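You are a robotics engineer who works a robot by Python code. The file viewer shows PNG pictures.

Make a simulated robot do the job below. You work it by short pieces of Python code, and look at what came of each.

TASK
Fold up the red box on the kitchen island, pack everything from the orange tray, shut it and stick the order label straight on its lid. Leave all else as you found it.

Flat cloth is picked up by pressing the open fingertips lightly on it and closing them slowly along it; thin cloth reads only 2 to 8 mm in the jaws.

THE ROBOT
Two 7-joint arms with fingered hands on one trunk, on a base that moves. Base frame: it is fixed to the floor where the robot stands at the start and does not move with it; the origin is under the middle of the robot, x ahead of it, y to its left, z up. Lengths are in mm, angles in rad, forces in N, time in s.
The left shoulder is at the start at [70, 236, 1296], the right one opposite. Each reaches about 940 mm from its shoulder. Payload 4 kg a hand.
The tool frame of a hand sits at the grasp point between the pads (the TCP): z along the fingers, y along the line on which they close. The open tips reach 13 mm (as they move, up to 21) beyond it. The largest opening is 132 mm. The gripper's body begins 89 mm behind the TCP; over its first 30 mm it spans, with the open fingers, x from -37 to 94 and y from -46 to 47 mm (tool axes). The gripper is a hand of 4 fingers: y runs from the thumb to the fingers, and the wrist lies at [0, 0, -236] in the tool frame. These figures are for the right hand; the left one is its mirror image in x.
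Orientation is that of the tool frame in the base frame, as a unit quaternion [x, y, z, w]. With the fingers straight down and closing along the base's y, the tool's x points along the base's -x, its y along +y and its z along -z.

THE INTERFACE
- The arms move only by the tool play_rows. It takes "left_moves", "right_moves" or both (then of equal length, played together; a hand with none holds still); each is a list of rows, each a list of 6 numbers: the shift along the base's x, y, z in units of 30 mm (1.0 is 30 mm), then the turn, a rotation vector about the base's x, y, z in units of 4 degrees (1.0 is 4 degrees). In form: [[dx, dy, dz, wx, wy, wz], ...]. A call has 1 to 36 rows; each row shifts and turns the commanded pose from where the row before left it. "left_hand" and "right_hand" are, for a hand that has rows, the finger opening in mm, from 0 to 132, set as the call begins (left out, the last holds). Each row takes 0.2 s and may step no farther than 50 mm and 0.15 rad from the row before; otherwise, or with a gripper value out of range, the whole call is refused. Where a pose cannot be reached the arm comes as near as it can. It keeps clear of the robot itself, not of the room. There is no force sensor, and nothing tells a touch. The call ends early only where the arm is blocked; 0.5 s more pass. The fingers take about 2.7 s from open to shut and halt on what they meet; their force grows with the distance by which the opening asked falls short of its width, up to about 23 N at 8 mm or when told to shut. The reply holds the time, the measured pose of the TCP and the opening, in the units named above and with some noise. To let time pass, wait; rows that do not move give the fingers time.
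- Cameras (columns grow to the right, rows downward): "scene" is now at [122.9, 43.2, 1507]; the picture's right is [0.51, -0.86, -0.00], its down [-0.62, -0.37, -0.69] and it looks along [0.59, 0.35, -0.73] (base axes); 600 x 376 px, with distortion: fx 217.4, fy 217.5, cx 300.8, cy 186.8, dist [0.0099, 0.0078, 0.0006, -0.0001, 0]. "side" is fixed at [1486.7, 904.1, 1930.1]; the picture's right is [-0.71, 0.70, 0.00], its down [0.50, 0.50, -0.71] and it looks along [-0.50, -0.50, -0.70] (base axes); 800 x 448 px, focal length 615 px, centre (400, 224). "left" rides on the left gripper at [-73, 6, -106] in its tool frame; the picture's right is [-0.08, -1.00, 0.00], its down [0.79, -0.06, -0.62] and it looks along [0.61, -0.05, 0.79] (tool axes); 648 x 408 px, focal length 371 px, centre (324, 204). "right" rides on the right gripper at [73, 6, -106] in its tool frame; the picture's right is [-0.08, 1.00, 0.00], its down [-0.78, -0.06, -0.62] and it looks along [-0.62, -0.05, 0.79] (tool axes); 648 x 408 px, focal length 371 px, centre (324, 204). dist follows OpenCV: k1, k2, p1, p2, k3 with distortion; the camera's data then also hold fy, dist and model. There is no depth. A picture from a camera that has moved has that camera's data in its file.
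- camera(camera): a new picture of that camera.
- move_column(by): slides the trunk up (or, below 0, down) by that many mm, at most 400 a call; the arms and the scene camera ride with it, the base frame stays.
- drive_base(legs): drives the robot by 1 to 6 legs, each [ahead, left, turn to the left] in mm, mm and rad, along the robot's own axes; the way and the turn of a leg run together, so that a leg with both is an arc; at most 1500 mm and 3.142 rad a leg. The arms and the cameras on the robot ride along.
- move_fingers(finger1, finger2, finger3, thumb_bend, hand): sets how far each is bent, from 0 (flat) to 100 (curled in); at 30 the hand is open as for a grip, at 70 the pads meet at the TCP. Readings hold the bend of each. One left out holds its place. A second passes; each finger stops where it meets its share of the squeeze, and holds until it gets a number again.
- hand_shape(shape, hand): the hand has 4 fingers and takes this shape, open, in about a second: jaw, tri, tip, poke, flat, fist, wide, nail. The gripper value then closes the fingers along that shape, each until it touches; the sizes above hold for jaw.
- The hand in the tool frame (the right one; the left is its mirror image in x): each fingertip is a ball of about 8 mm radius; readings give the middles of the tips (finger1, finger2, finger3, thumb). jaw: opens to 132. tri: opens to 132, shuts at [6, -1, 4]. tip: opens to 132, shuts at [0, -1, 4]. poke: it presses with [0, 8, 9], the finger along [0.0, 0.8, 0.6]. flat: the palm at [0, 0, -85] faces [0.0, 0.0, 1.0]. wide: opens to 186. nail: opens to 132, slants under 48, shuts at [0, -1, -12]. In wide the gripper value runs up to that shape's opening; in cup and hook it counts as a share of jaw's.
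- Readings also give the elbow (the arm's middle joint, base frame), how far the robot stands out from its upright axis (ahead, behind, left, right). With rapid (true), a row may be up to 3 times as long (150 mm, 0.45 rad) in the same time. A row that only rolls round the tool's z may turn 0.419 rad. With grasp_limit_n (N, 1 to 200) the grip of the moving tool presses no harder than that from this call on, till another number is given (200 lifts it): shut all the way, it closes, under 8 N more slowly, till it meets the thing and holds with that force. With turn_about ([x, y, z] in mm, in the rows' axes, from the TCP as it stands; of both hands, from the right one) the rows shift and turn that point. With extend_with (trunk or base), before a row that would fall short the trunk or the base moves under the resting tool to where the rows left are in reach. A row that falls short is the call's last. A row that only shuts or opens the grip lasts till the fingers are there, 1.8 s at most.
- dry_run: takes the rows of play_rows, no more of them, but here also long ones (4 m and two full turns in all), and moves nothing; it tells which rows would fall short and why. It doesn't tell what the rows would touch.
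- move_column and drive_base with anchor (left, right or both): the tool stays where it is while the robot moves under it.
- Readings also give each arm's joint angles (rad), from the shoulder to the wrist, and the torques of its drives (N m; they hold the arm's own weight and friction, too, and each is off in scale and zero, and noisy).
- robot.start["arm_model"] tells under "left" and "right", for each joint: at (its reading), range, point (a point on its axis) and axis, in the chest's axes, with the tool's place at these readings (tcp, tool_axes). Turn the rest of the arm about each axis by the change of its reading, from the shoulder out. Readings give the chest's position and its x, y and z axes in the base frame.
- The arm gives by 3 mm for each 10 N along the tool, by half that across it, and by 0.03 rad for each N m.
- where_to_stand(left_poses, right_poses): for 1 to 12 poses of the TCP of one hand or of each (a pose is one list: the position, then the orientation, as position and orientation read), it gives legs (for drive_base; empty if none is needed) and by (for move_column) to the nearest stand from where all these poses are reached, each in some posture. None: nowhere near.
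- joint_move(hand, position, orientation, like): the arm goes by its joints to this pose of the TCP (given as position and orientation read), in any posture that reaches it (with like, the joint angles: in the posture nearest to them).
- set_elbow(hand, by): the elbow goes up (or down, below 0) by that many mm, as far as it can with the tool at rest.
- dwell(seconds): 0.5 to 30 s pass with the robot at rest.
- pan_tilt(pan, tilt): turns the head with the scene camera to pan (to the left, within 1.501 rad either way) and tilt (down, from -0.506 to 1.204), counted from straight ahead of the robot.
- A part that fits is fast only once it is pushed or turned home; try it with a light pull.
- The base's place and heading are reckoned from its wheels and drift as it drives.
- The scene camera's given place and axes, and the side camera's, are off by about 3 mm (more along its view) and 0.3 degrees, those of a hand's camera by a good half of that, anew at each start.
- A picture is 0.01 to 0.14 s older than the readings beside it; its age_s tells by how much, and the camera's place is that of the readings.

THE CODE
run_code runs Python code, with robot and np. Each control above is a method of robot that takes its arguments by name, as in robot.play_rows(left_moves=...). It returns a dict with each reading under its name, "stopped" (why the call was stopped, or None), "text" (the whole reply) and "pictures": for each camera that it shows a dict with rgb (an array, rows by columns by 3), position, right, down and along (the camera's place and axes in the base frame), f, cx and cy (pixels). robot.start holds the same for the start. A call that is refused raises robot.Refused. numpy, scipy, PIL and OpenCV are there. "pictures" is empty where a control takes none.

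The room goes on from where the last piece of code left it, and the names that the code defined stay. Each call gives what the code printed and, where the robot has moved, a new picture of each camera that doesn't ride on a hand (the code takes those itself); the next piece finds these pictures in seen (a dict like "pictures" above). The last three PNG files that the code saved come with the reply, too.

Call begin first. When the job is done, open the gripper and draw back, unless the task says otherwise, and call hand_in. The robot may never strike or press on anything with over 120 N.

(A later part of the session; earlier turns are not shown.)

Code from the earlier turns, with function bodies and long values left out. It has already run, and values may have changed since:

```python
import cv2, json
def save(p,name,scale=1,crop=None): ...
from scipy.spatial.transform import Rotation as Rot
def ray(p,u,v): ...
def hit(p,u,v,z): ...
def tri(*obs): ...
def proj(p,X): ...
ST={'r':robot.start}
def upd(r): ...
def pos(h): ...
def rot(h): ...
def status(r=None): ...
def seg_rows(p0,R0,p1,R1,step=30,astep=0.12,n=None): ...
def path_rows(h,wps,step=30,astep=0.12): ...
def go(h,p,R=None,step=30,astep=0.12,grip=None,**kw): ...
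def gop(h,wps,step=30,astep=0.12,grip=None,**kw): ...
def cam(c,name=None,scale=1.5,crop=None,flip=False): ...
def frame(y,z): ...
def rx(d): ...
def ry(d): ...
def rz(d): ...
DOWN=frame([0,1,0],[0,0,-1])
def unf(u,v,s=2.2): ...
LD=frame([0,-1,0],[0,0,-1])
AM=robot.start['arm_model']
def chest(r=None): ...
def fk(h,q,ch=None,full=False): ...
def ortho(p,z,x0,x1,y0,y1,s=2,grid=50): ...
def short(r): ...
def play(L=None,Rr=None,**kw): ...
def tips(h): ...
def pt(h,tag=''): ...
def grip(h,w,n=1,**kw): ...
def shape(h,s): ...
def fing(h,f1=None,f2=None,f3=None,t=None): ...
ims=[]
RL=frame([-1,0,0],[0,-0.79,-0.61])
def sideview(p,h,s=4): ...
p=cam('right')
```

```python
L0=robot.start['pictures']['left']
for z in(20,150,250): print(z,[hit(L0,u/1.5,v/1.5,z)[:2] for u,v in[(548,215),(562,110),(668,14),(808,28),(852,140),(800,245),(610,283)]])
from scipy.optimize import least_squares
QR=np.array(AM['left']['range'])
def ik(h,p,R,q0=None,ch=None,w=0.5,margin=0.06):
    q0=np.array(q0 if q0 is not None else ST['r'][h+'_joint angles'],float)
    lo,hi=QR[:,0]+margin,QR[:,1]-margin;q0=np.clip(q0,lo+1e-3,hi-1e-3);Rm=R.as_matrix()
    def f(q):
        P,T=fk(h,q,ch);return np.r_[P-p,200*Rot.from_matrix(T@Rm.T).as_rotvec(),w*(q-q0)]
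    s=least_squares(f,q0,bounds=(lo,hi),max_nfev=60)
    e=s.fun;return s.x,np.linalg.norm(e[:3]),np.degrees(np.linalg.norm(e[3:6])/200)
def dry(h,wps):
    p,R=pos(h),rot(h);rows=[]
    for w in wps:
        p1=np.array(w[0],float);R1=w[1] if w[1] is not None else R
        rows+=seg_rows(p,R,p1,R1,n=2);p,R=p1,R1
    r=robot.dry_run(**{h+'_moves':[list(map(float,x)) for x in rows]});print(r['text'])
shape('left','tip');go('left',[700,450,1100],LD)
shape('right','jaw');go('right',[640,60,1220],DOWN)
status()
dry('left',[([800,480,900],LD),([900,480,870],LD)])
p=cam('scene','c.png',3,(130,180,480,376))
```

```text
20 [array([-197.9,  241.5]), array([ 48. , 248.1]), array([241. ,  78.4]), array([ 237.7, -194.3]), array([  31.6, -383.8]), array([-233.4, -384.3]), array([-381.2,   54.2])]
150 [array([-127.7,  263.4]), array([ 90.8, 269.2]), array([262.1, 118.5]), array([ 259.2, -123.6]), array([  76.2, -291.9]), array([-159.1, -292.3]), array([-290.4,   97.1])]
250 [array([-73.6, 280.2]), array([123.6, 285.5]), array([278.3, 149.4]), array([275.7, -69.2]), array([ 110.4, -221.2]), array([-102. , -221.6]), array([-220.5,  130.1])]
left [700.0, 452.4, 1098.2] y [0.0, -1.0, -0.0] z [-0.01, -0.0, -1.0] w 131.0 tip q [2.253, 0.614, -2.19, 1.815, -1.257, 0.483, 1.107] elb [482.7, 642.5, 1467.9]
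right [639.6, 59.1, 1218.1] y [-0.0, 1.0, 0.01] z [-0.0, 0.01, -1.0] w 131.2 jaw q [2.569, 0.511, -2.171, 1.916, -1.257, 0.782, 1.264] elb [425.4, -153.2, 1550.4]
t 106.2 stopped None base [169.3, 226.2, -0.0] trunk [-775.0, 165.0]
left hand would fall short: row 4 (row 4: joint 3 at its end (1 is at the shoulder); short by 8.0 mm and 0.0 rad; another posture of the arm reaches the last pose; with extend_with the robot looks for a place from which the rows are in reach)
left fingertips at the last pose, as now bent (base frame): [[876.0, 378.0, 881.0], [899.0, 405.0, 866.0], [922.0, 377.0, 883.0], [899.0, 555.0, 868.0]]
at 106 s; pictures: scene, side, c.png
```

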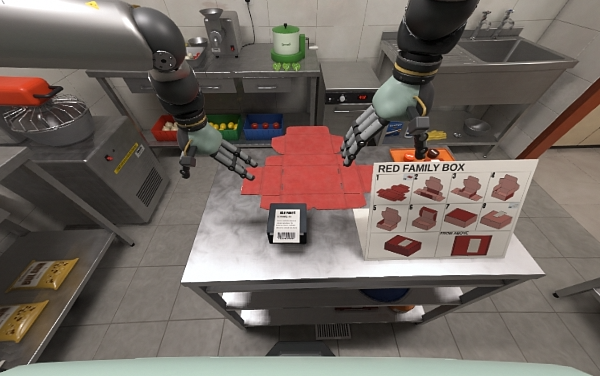

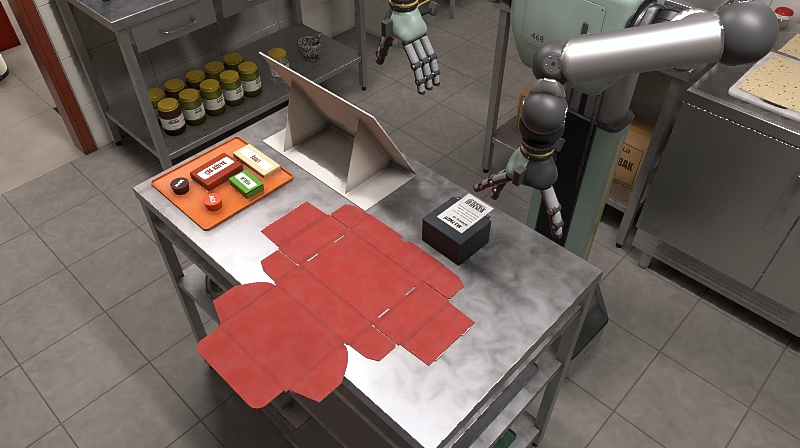

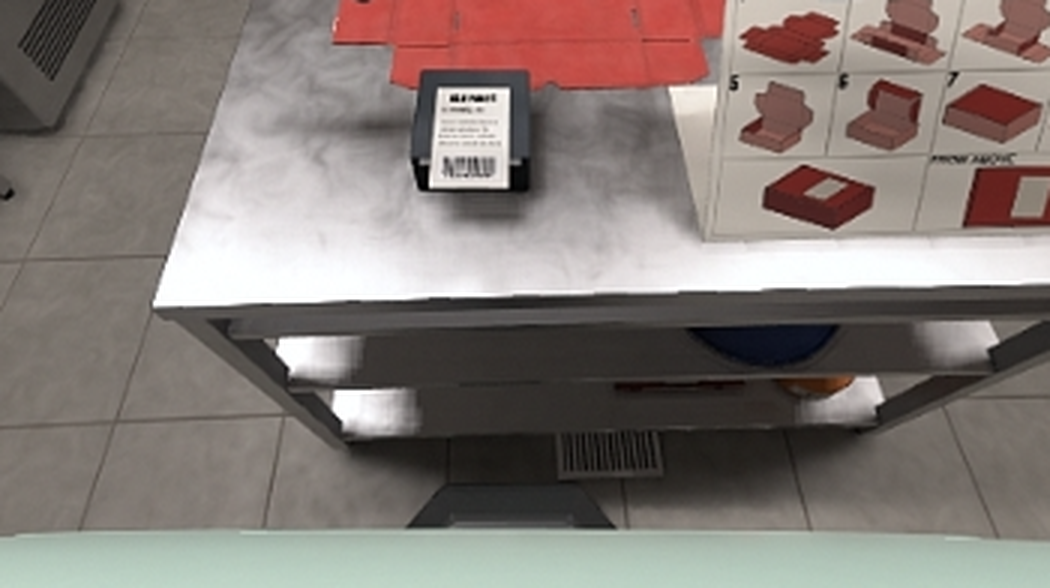

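```python
upd(robot.drive_base(legs=[[45,0,0]]));print(ST['r']['stopped'],ST['r']['robot x, y, heading'])
def wtips(h): return pos(h)+tips(h)@rot(h).as_matrix().T
def jac(h):
    P,T,pts,axs=fk(h,ST['r'][h+'_joint angles'],full=True)
    return np.vstack([np.cross(axs,(P-pts)/1000).T,axs.T])
def tq(h): return np.array(ST['r'][h+'_joint torques'])
def rel(h,d,n=1,w=(0,0,0),**kw):
    rows=[list(np.array(d,float)/n/30)+list(np.array(w,float)/n/4)]*n
    return play(rows if h=='left' else None,rows if h=='right' else None,**kw)
shape('left','nail');grip('left',44,3)
go('left',[740,460,900],LD);go('left',[740,460,872],LD,step=10);status()
for i in range(12):
    rel('left',[0,0,-1.5]);print(pos('left'),wtips('left')[:,2],tips('left')[[1,3]][:,1:].ravel(),tq('left'))
rel('left',[0,0,30],2)
```

```text
None [212.2, 227.2, 0.0]
left [739.5, 460.5, 871.0] y [-0.0, -1.0, -0.0] z [-0.0, 0.0, -1.0] w 42.1 nail q [1.756, 0.63, -2.204, 1.726, -1.033, 0.07, 1.07] elb [580.3, 649.0, 1327.2]
right [685.2, 59.4, 1217.6] y [0.0, 1.0, 0.0] z [-0.0, 0.0, -1.0] w 131.2 jaw q [2.573, 0.508, -2.171, 1.911, -1.26, 0.785, 1.26] elb [468.2, -150.8, 1551.6]
t 114.5 stopped None base [211.8, 227.2, 0.0] trunk [-774.0, 166.0]
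[740.1 460.6 870.2] [881.8 881.9 882.2 882.3] [ 29.2 -11.7 -31.7 -12.1] [19.9 -1.2  8.1 -0.7 -0.  -0.3 -0. ]
[739.2 458.3 868.7] [880.2 880.4 880.8 880.8] [ 29.2 -11.7 -31.7 -12.1] [20.2 -1.4  8.1 -0.7 -0.1 -0.3  0. ]
[739.5 459.6 867. ] [878.5 878.7 879.1 879.1] [ 29.2 -11.7 -31.7 -12.1] [20.1 -1.6  8.1 -0.8 -0.1 -0.2  0. ]
[740.3 459.4 867. ] [878.5 878.7 879.1 879.1] [ 29.2 -11.7 -31.7 -12.1] [20.2 -1.4  8.  -0.7 -0.1 -0.3 -0. ]
[740.1 458.8 863.7] [875.2 875.4 875.8 875.8] [ 29.2 -11.7 -31.7 -12.1] [20.3 -1.4  8.1 -0.7 -0.1 -0.3  0. ]
[739.6 458.6 863.2] [874.7 874.9 875.3 875.3] [ 29.2 -11.7 -31.7 -12.1] [20.  -1.4  8.  -0.9 -0.1 -0.1 -0. ]
[740.6 458.5 860.4] [872.  872.1 872.4 872.5] [ 29.2 -11.7 -31.7 -12.1] [20.2 -1.3  8.  -0.7 -0.1 -0.3  0. ]
[740.  460.  859.6] [871.2 871.3 871.6 871.7] [ 29.2 -11.7 -31.7 -12.1] [20.2 -1.5  8.  -0.7 -0.1 -0.3  0. ]
[740.5 458.4 857.5] [869.1 869.2 870.8 869.6] [ 29.2 -11.7 -31.7 -12.1] [20.4 -0.4  8.1 -0.4 -0.  -0.3 -0. ]
[738.5 459.5 857. ] [868.8 868.8 870.6 869. ] [ 29.2 -11.7 -31.7 -12.1] [19.  -1.   7.4 -0.7 -0.1 -0.2 -0.1]
[739.5 458.7 857. ] [869.  868.8 870.8 869.4] [ 29.2 -11.7 -30.7 -12.5] [18.4 -0.6  7.1 -0.4 -0.1 -0.3 -0. ]
[739.6 458.5 857.1] [869.4 869.  871.3 870.7] [ 29.2 -11.7 -32.2 -13.9] [17.4 -0.8  6.2 -0.6 -0.1 -0.3  0. ]
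at 122 s; pictures: scene, side
```

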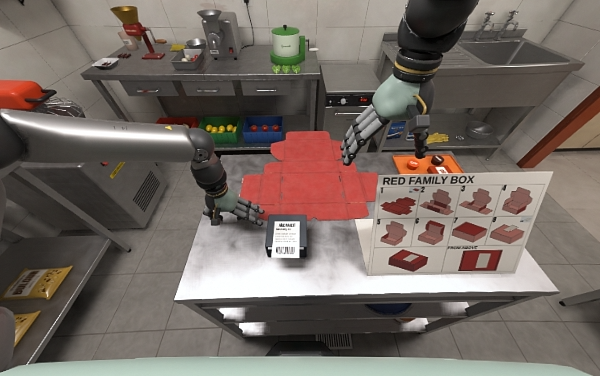

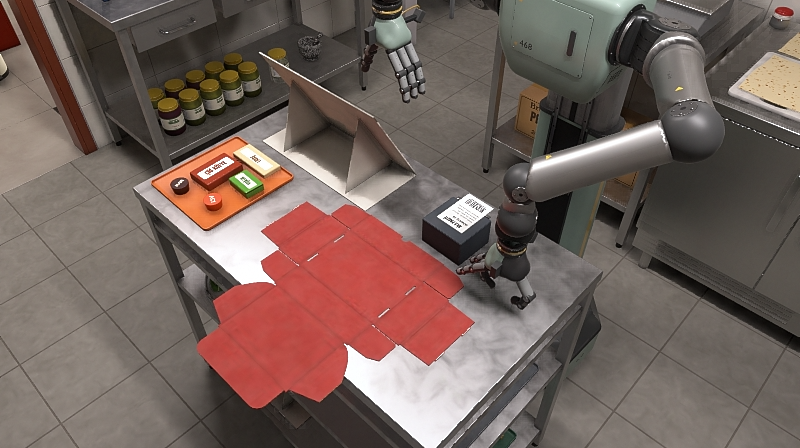

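```python
print(pos('left'))
ZT=861.0
CMD={}
def sync(h=None,n=1):
    for k in([h] if h else['left','right']): CMD[k]=[pos(k),rot(k)]
sync()
def play(L=None,Rr=None,**kw):
    n=max(len(L or []),len(Rr or []))
    if L is not None: L=[list(map(float,x)) for x in L]+[[0]*6]*(n-len(L))
    if Rr is not None: Rr=[list(map(float,x)) for x in Rr]+[[0]*6]*(n-len(Rr))
    for i in range(0,n,36):
        a={}
        if L is not None:a['left_moves']=L[i:i+36]
        if Rr is not None:a['right_moves']=Rr[i:i+36]
        r=upd(robot.play_rows(**a,**kw));short(r)
        r['bad']=bool(r['stopped']) or 'out of reach' in r['text']
        for h in('left','right'):
            for row in a.get(h+'_moves',[]):
                CMD[h]=[CMD[h][0]+30*np.array(row[:3]),Rot.from_rotvec(np.radians(4*np.array(row[3:])))*CMD[h][1]]
        if r['bad']:
            print('STOPPED:',r['stopped'])
            for h in('left','right'):
                if h+'_moves' in a: sync(h)
            raise RuntimeError('move fell short')
    return r
def path_rows(h,wps,step=30,astep=0.12):
    p,R=CMD[h];rows=[]
    for w in wps:
        p1=np.array(w[0],float);R1=w[1] if len(w)>1 and w[1] is not None else R
        rows+=seg_rows(p,R,p1,R1,step,astep,w[2] if len(w)>2 else None);p,R=p1,R1
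    return rows
def go2(wl,wr,step=30,astep=0.12,**kw):
    return play(path_rows('left',wl,step,astep),path_rows('right',wr,step,astep),**kw)
def err(h): return np.r_[pos(h)-CMD[h][0],np.degrees((rot(h)*CMD[h][1].inv()).as_rotvec())]
def st(h):
    print(h,pos(h),'err',err(h),'w',ST['r'][h+'_grip_width'],'q',np.round(ST['r'][h+'_joint angles'],2).tolist(),'elb',ST['r'][h+'_elbow'],'tips',np.round(wtips(h),1).tolist())
# obstacle point clouds
def _grid(a,b,c,n=20,m=20):
    a,b,c=map(np.array,(a,b,c));return np.array([a+(b-a)*i+(c-a)*j for i in np.linspace(0,1,n) for j in np.linspace(0,1,m)])
SIGN=np.vstack([_grid([570,35,861],[580,-388,861],[722,41,1126],30,24),_grid([735,-35,861],[735,-35,1040],[570,-35,861],8,2)[::2]])
def capsules(h,q,ch=None):
    P,T,pts,axs=fk(h,q,ch,True);sx=1 if h=='right' else -1
    return [(pts[3],pts[4],50),(pts[4],pts[5],48),(pts[5],P+T@[0,0,-110],48),(P+T@[sx*40,0,-140],P+T@[sx*80,6,-112],20)]
def segd(X,a,b):
    d=b-a;t=np.clip((X-a)@d/(d@d),0,1);return np.linalg.norm(X-a-t[:,None]*d,axis=1).min()
def clear(h,q=None,ch=None):
    q=q if q is not None else ST['r'][h+'_joint angles'];cs=capsules(h,q,ch)
    return round(min(segd(SIGN,a,b)-r for a,b,r in cs)),round(min(min(a[2],b[2])-r-ZT for a,b,r in cs))
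def chk(h,p,R,q0=None,ch=None):
    q,e,ea=ik(h,np.array(p,float),R,q0,ch);P,T,pts,_=fk(h,q,ch,True)
    print(h,np.array(p,float),'e',round(e,1),round(ea,1),'q',np.round(q,2).tolist(),'elb',pts[3],'clear sign/table',clear(h,q,ch));return q
chk('right',[890,200,874],DOWN);chk('right',[890,300,874],DOWN);chk('right',[900,300,874],ry(-15)*DOWN);chk('left',[900,480,860],LD);chk('left',[900,180,874],LD)
```

```text
[740.5 460.6 884.7]
right [890. 200. 874.] e 0.0 0.0 q [1.59, -0.23, -2.51, 0.61, -0.92, 0.73, 1.09] elb [ 618.9   89.4 1273.2] clear sign/table (98, 75)
right [890. 300. 874.] e 12.8 5.5 q [1.59, -0.34, -2.51, 0.62, -0.8, 0.7, 1.29] elb [ 606.6  124.8 1275. ] clear sign/table (134, 77)
right [900. 300. 874.] e 0.0 0.0 q [1.55, -0.34, -2.3, 0.63, -0.96, 0.31, 1.17] elb [ 604.   129.3 1265.9] clear sign/table (140, 71)
left [900. 480. 860.] e 0.0 0.0 q [1.62, 0.24, -2.38, 0.82, -0.95, 0.55, 0.75] elb [ 629.1  522.8 1286.1] clear sign/table (387, 61)
left [900. 180. 874.] e 10.0 4.3 q [1.55, -0.34, -2.51, 0.51, -0.88, 0.73, 1.17] elb [ 605.8  328.  1260.8] clear sign/table (129, 77)
at 122 s; pictures: none, as the robot has not moved
```

```python
go('left',[740,460,1050],LD)
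shape('right','wide')
go('right',[700,110,1220],rz(90)*DOWN)
go('left',[707,300,1130],RL);go('left',[707,195,1110],RL)
def wait(s=1.5): return upd(robot.dwell(seconds=s))
ims=[]
def snapL(tag):
    pt('left',tag);p=cam('right');im=sideview(p,'left',2.6);cv2.putText(im,tag,(200,470),0,1,(0,0,255),2);ims.append(im)
for s in('flat','poke','fist'):
    shape('left',s);wait(3);snapL(s)
shape('left','jaw');wait(3)
fing('left',70,70,70,0);wait(2);snapL('70/0')
save(np.vstack([np.hstack(ims[:2]),np.hstack(ims[2:])]),'a.png');ims=[]
fing('left',80,80,80,0);wait(2);snapL('80/0')
fing('left',100,100,100,0);wait(2);snapL('100/0')
fing('left',50,50,50);wait(2);fing('left',t=100);wait(3);snapL('50/100')
shape('left','nail');wait(3);grip('left',44,8);wait(1);fing('left',100,None,100,0);wait(3);snapL('nail2')
save(np.vstack([np.hstack(ims[:2]),np.hstack(ims[2:])]),'b.png')
```

```text
flat flat 126.3 [65.0, 50.0, 64.0, 19.0] [[-23.3, 9.9, 14.3], [-0.2, 35.5, 15.8], [22.3, 9.0, 14.5], [0.1, 22.9, -0.2]]
Traceback (most recent call last):
  File "code15", line 11, in <module>
    shape('left',s);wait(3);snapL(s)
                            ~~~~~^^^
  File "code15", line 9, in snapL
    pt('left',tag);p=cam('right');im=sideview(p,'left',2.6);cv2.putText(im,tag,(200,470),0,1,(0,0,255),2);ims.append(im)
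                                     ~~~~~~~~^^^^^^^^^^^^^^
  File "code11", line 19, in sideview
    for t in tips(h): cv2.circle(im,(int((t[1]+125)*s),int((t[2]+150)*s)),8*s,(0,255,0),1)
                      ~~~~~~~~~~^^^^^^^^^^^^^^^^^^^^^^^^^^^^^^^^^^^^^^^^^^^^^^^^^^^^^^^^^^
cv2.error: OpenCV(4.12.0) :-1: error: (-5:Bad argument) in function 'circle'
> Overload resolution failed:
>  - Argument 'radius' is required to be an integer
>  - Argument 'radius' is required to be an integer
at 136 s; pictures: scene, side
```

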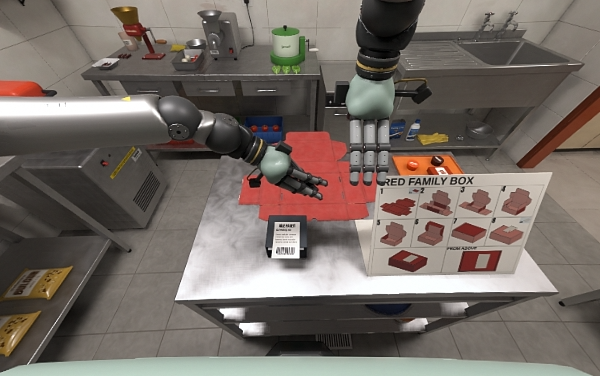

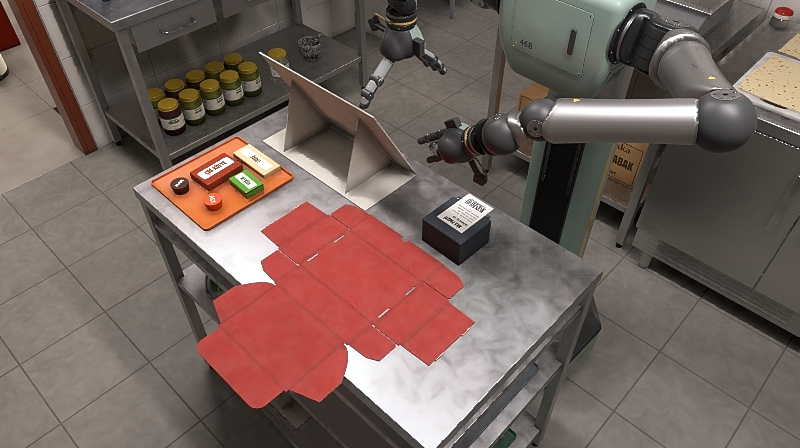

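```python
ims=[]
def snapL(tag):
    pt('left',tag);p=cam('right');im=np.ascontiguousarray(sideview(p,'left',3));cv2.putText(im,tag,(200,550),0,1,(0,0,255),2);ims.append(im)
for s in('flat','poke','fist'):
    shape('left',s);wait(3);snapL(s)
shape('left','jaw');wait(3)
fing('left',70,70,70,0);wait(2);snapL('70/0')
save(np.vstack([np.hstack(ims[:2]),np.hstack(ims[2:])]),'a.png');ims=[]
fing('left',80,80,80,0);wait(2);snapL('80/0')
fing('left',100,100,100,0);wait(2);snapL('100/0')
fing('left',50,50,50);wait(2);fing('left',t=100);wait(3);snapL('50/100')
shape('left','nail');wait(3);grip('left',44,8);wait(1);fing('left',100,None,100,0);wait(3);snapL('nail2')
save(np.vstack([np.hstack(ims[:2]),np.hstack(ims[2:])]),'b.png')
```

```text
flat flat 126.3 [65.0, 50.0, 64.0, 19.0] [[-23.3, 9.9, 14.3], [-0.2, 35.5, 15.8], [22.3, 9.0, 14.5], [0.1, 22.9, -0.2]]
poke poke 0.1 [81.0, 80.0, 81.0, 34.0] [[-23.1, 10.7, -32.7], [-0.1, 11.0, -33.9], [23.1, 11.0, -33.7], [-0.1, 0.4, 3.6]]
fist fist 0.1 [100.0, 73.0, 100.0, 38.0] [[-22.6, -39.2, -98.2], [-0.7, -3.0, 5.7], [22.1, -39.8, -100.8], [1.0, -11.8, 0.7]]
70/0 fingers 96.2 [70.0, 70.0, 70.0, 27.0] [[-23.4, 8.5, 5.2], [0.2, 9.4, 5.2], [23.0, 8.2, 4.2], [0.0, -99.2, -10.7]]
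80/0 fingers 78.9 [80.0, 80.0, 80.0, 28.0] [[-23.1, -7.8, -7.8], [-0.6, -8.3, -8.1], [23.3, -8.0, -7.9], [-0.3, -98.9, -11.3]]
100/0 fingers 68.9 [100.0, 100.0, 100.0, 0.0] [[-23.4, -22.4, -44.1], [0.0, -21.6, -44.3], [22.9, -21.2, -43.7], [-0.2, -94.3, -8.0]]
50/100 fingers 38.6 [50.0, 50.0, 50.0, 100.0] [[-23.3, 42.0, 5.8], [0.1, 41.0, 6.2], [24.0, 40.6, 5.4], [-0.3, 25.6, -39.7]]
nail2 fingers 67.3 [86.0, 61.0, 82.0, 21.0] [[-22.5, -18.2, -15.4], [0.0, 29.9, -10.7], [22.5, -15.7, -9.6], [-0.2, -98.1, -10.5]]
at 182 s; pictures: scene, side, a.png, b.png
```

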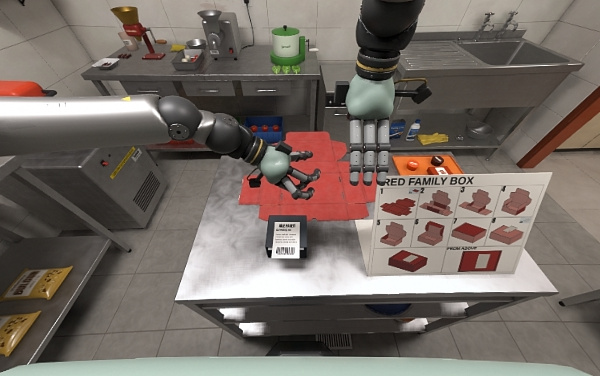

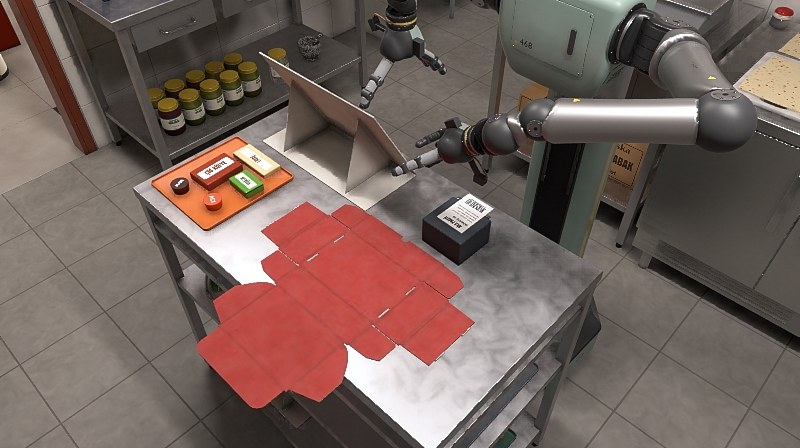

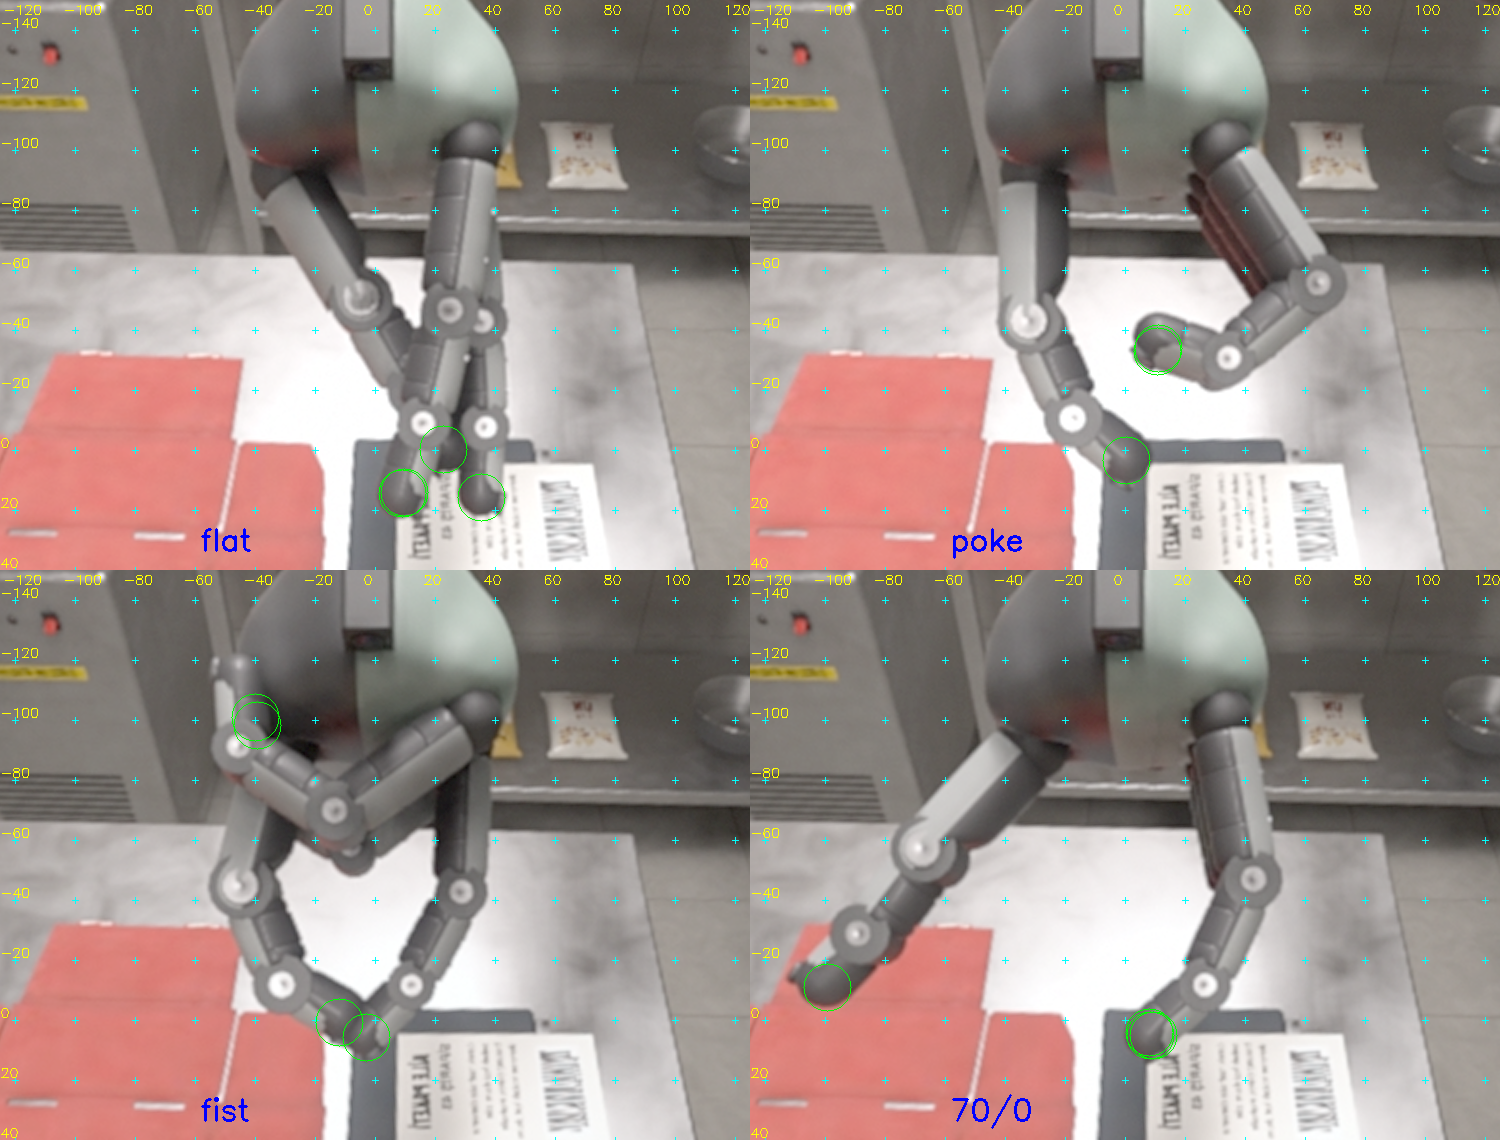

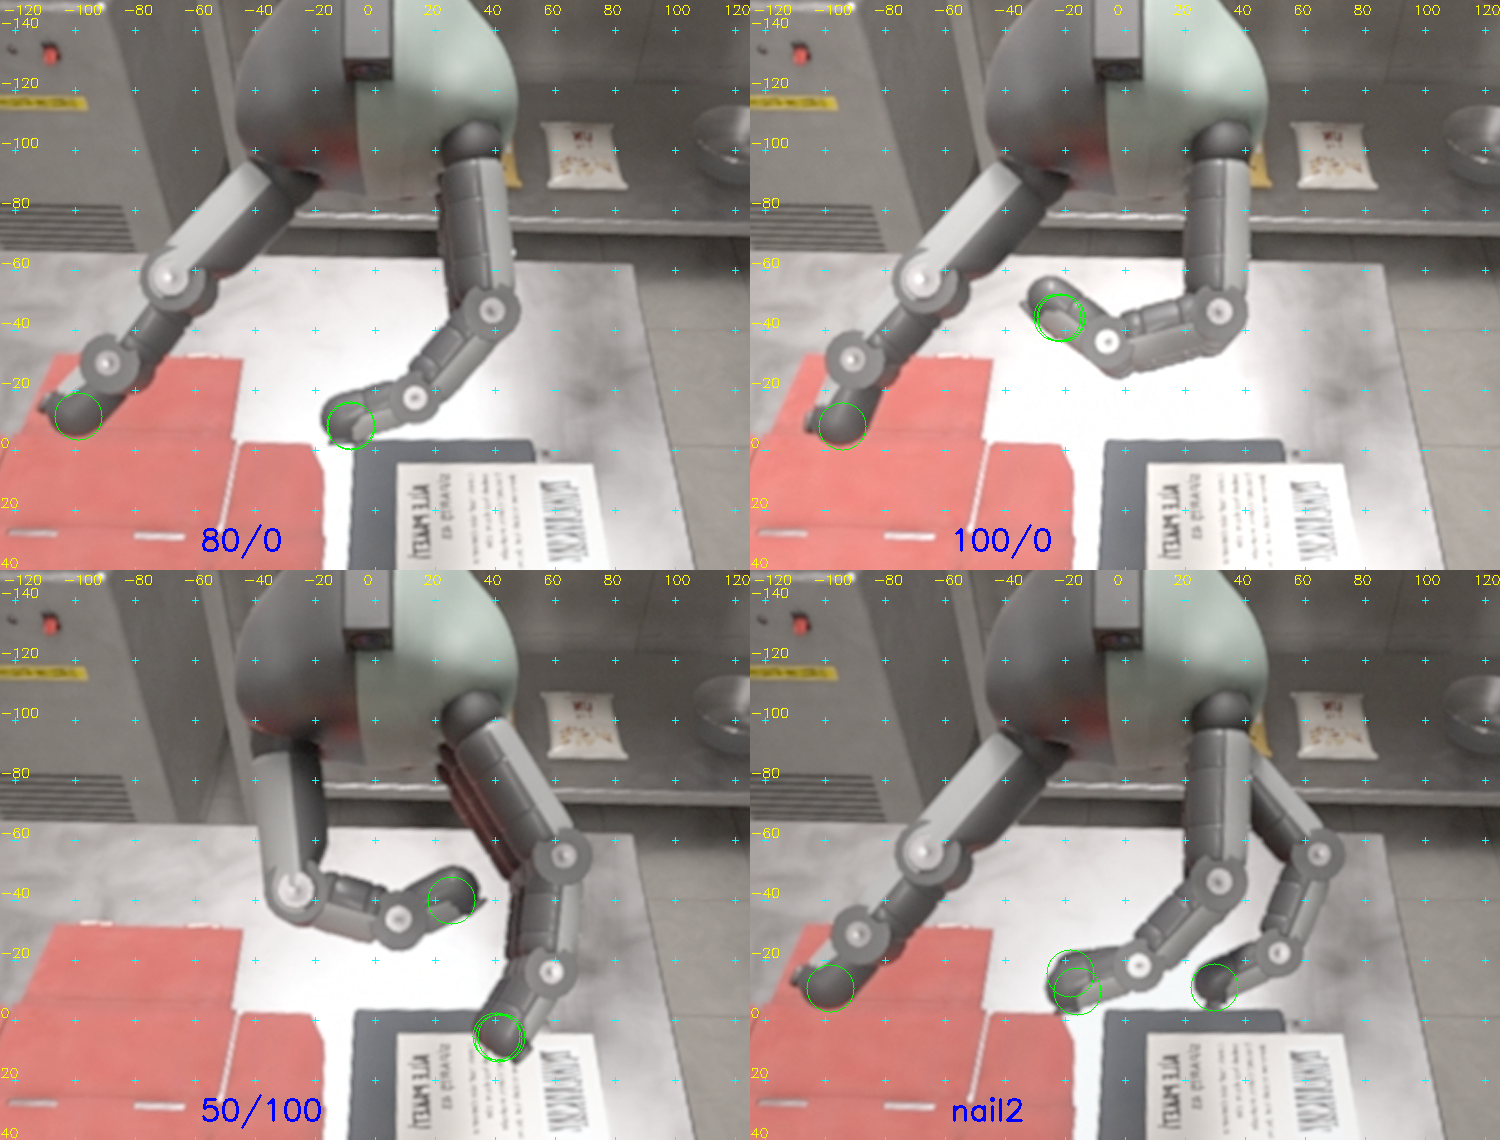

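```python
shape('left','jaw');go('left',[720,400,1080],LD);wait(1)
shape('right','jaw');go('right',[660,60,1220],DOWN)
shape('left','tip');wait(1.5);grip('left',100,6);pt('left')
RH=ry(-10)*LD
chk('left',[880,240,875],RH)
go('left',[880,240,980],RH);st('left')
go('left',[880,240,882],RH,step=15);st('left')
def probe(h,d,n,step=1.0,show=True):
    d=np.array(d,float)*step
    for i in range(n):
        rel(h,d)
        if show: print(np.round(CMD[h][0],1),err(h),wtips(h)[:,2],tq(h)[:4])
probe('left',[0,0,-1],7,1.5)
p=cam('left','l.png',2,flip=True)
```

```text
tip 99.0 [1.0, 40.0, 2.0, 40.0] [[-22.8, 103.3, -11.8], [0.1, 57.8, 5.1], [23.1, 101.0, -9.7], [-0.3, -58.7, 3.6]]
left [880. 240. 875.] e 0.0 0.0 q [1.66, -0.07, -2.27, 1.01, -0.92, 0.27, 1.2] elb [ 631.3  413.  1306. ] clear sign/table (166, 74)
left [880.9 238.2 979.2] err [ 0.9 -1.8 -0.8  0.1  0.   0. ] w 99.0 q [1.84, -0.01, -2.14, 1.13, -1.08, 0.32, 1.2] elb [625.2, 431.6, 1370.5] tips [[856.4, 134.9, 986.7], [881.9, 180.4, 974.1], [902.0, 137.2, 992.6], [881.2, 296.9, 975.7]]
left [880.1 237.7 879.9] err [ 0.1 -2.3 -2.1  0.   0.  -0. ] w 99.0 q [1.65, -0.05, -2.2, 1.02, -0.98, 0.22, 1.17] elb [630.7, 420.4, 1304.9] tips [[855.6, 134.4, 887.6], [881.1, 179.9, 874.9], [901.2, 136.7, 893.5], [880.4, 296.4, 876.3]]
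[880.  240.  880.5] [-0.2 -0.5 -1.7  0.1  0.   0. ] [886.3 873.7 892.2 875.3] [24.2  0.8  6.5 -2.8]
[880. 240. 879.] [-1.   0.1  0.7  0.1  0.   0. ] [887.2 874.6 893.1 876.2] [24.2 -0.1  6.2 -3.4]
[880.  240.  877.5] [ 0.1 -1.6 -1.3  0.  -0.1 -0. ] [883.8 871.2 889.8 872.6] [22.5  0.5  6.1 -2.7]
[880. 240. 876.] [ 0.1 -1.4 -0.  -0.1 -0.1 -0. ] [883.8 871.1 889.8 872.3] [22.1  0.3  5.7 -1.9]
[880.  240.  874.5] [ 0.1 -2.1  1.4 -0.1 -0.2  0.1] [883.7 871.1 889.8 872. ] [19.6 -0.8  4.8 -2. ]
[880. 240. 873.] [ 0.1 -2.1  2.8 -0.1 -0.2  0.1] [883.6 871.  889.7 871.9] [18.  -0.5  4.2 -1.9]
[880.  240.  871.5] [ 0.1 -2.   4.3 -0.1 -0.2  0.1] [883.6 870.9 889.7 871.9] [16.6 -0.1  4.  -0.8]
at 205 s; pictures: scene, side, l.png
```

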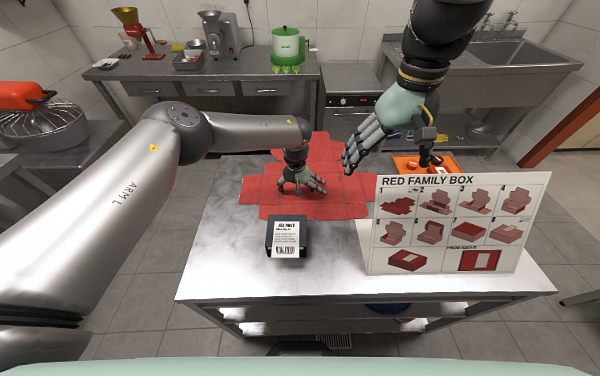

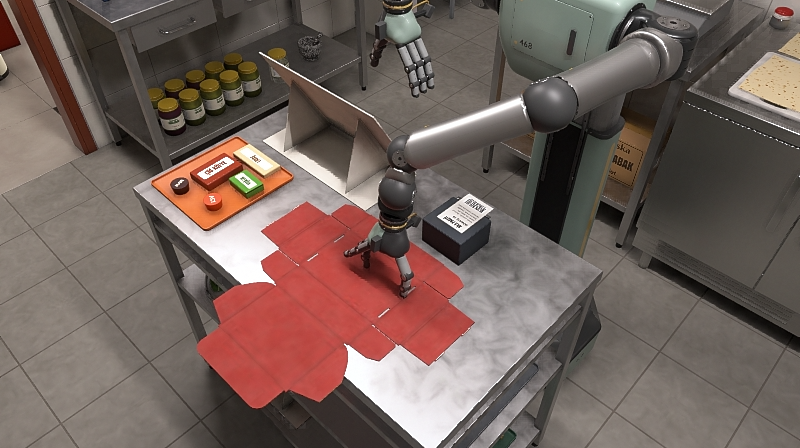

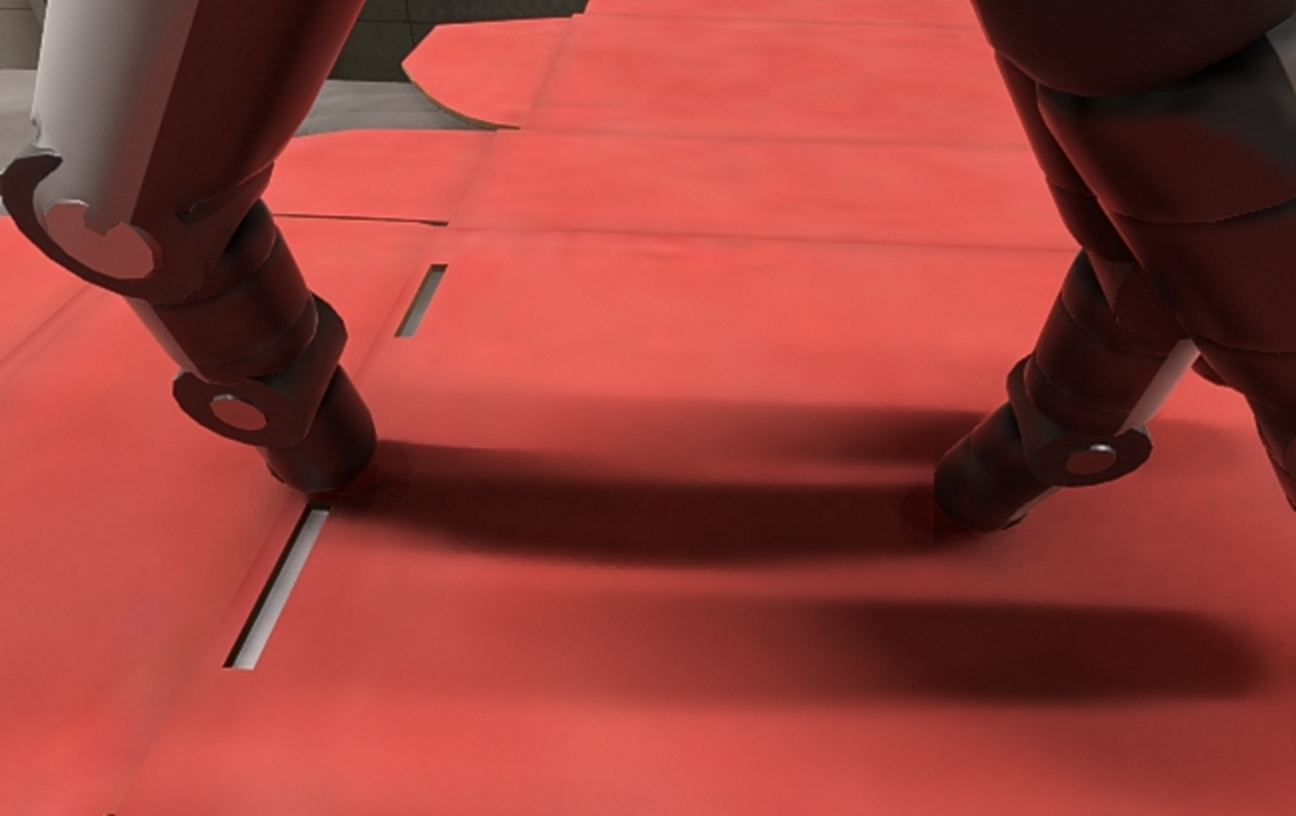

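```python
rel('left',[0,0,1.5])
rel('left',[0,30,0],4);st('left')
p=cam('left','l.png',1.5,flip=True)
rel('left',[0,85,0],8);st('left')
rel('left',[0,0,60],4)
```

```text
left [880.2 264.6 878.1] err [ 0.2 -5.4  5.1 -0.  -0.2  0.1] w 87.4 q [1.66, 0.02, -2.19, 1.07, -0.96, 0.2, 1.15] elb [636.3, 445.0, 1305.5] tips [[857.1, 172.1, 878.1], [881.1, 214.8, 872.3], [902.2, 173.8, 885.1], [881.3, 312.0, 873.1]]
left [880.  351.4 877.3] err [ 0.  -3.6  4.3  0.1 -0.2  0. ] w 97.3 q [1.69, 0.23, -2.2, 1.23, -0.93, 0.14, 1.06] elb [625.6, 517.1, 1316.6] tips [[855.5, 250.7, 884.7], [881.0, 293.5, 872.1], [901.5, 254.5, 888.0], [880.4, 407.6, 873.3]]
at 210 s; pictures: scene, side, l.png
```

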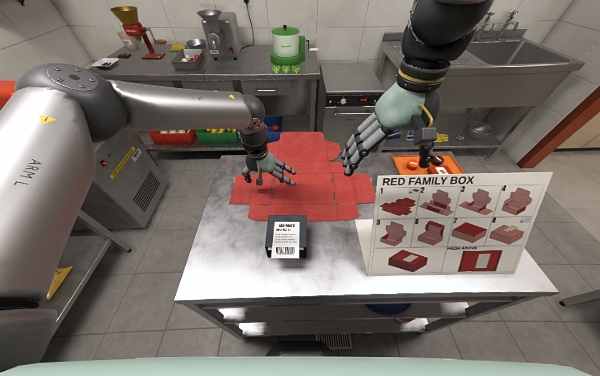

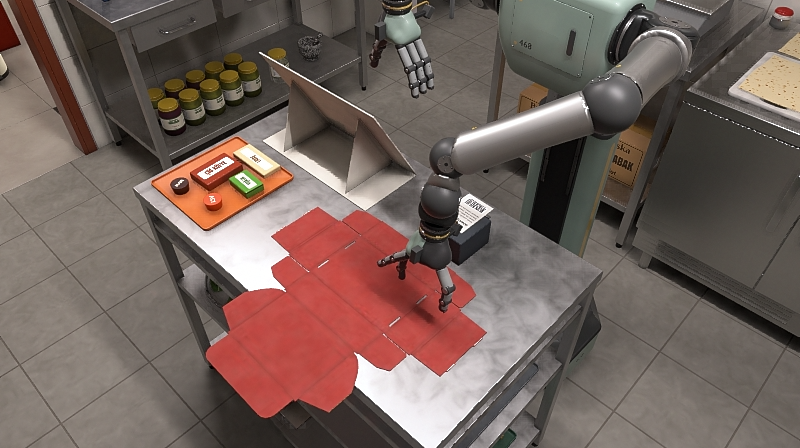

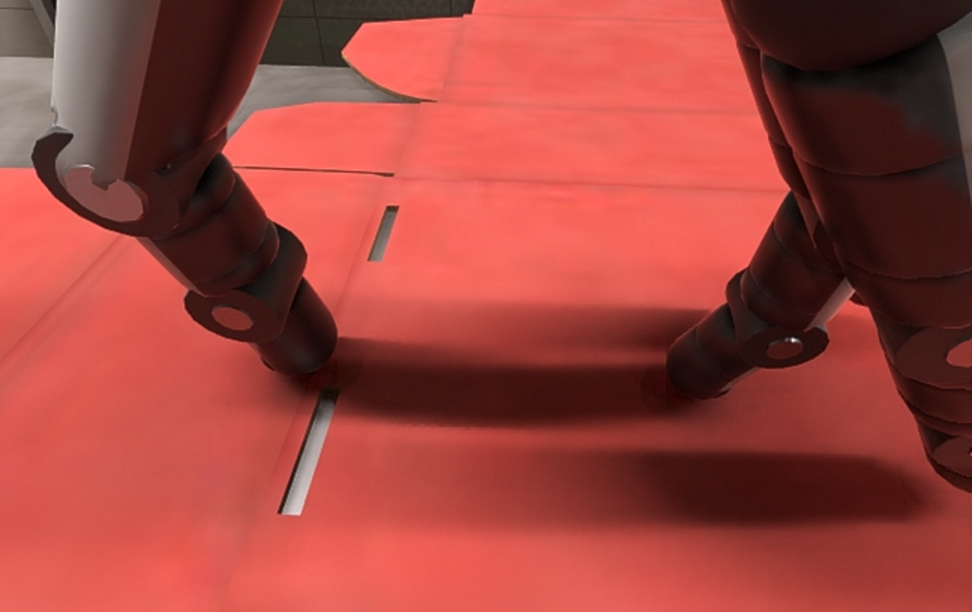

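```python
go('left',[800,330,1030],LD);shape('left','wide');wait(1)
RV=ry(15)*LD
chk('left',[780,260,1030],RV)
go('left',[780,260,1030],RV);st('left')
B1=cam('left','l1.png',2,flip=True)
save(ortho(B1,863,720,1120,-50,540,2.5,grid=20),'o1.png')
go('left',[620,270,1030],RV);st('left')
B2=cam('left','l2.png',2,flip=True)
```

```text
left [ 780.  260. 1030.] e 0.0 0.0 q [1.93, -0.02, -2.19, 1.1, -1.32, 0.83, 1.03] elb [ 618.9  426.1 1398.6] clear sign/table (188, 227)
left [ 779.8  259.2 1028.2] err [-0.2 -0.8 -1.8 -0.1 -0.3  0. ] w 184.7 q [1.94, -0.02, -2.2, 1.13, -1.28, 0.83, 1.08] elb [613.8, 429.5, 1402.9] tips [[759.0, 159.7, 1042.8], [783.4, 156.2, 1041.4], [805.3, 158.0, 1034.2], [784.0, 361.9, 1043.6]]
left [ 620.6  268.4 1027.8] err [ 0.6 -1.6 -2.2 -0.  -0.3  0. ] w 184.7 q [1.98, 0.29, -1.94, 1.91, -1.2, 0.54, 1.6] elb [602.3, 529.7, 1421.5] tips [[599.8, 168.9, 1042.2], [624.2, 165.4, 1040.8], [646.1, 167.2, 1033.6], [624.8, 371.1, 1043.4]]
at 216 s; pictures: scene, side, l1.png, o1.png, l2.png
```

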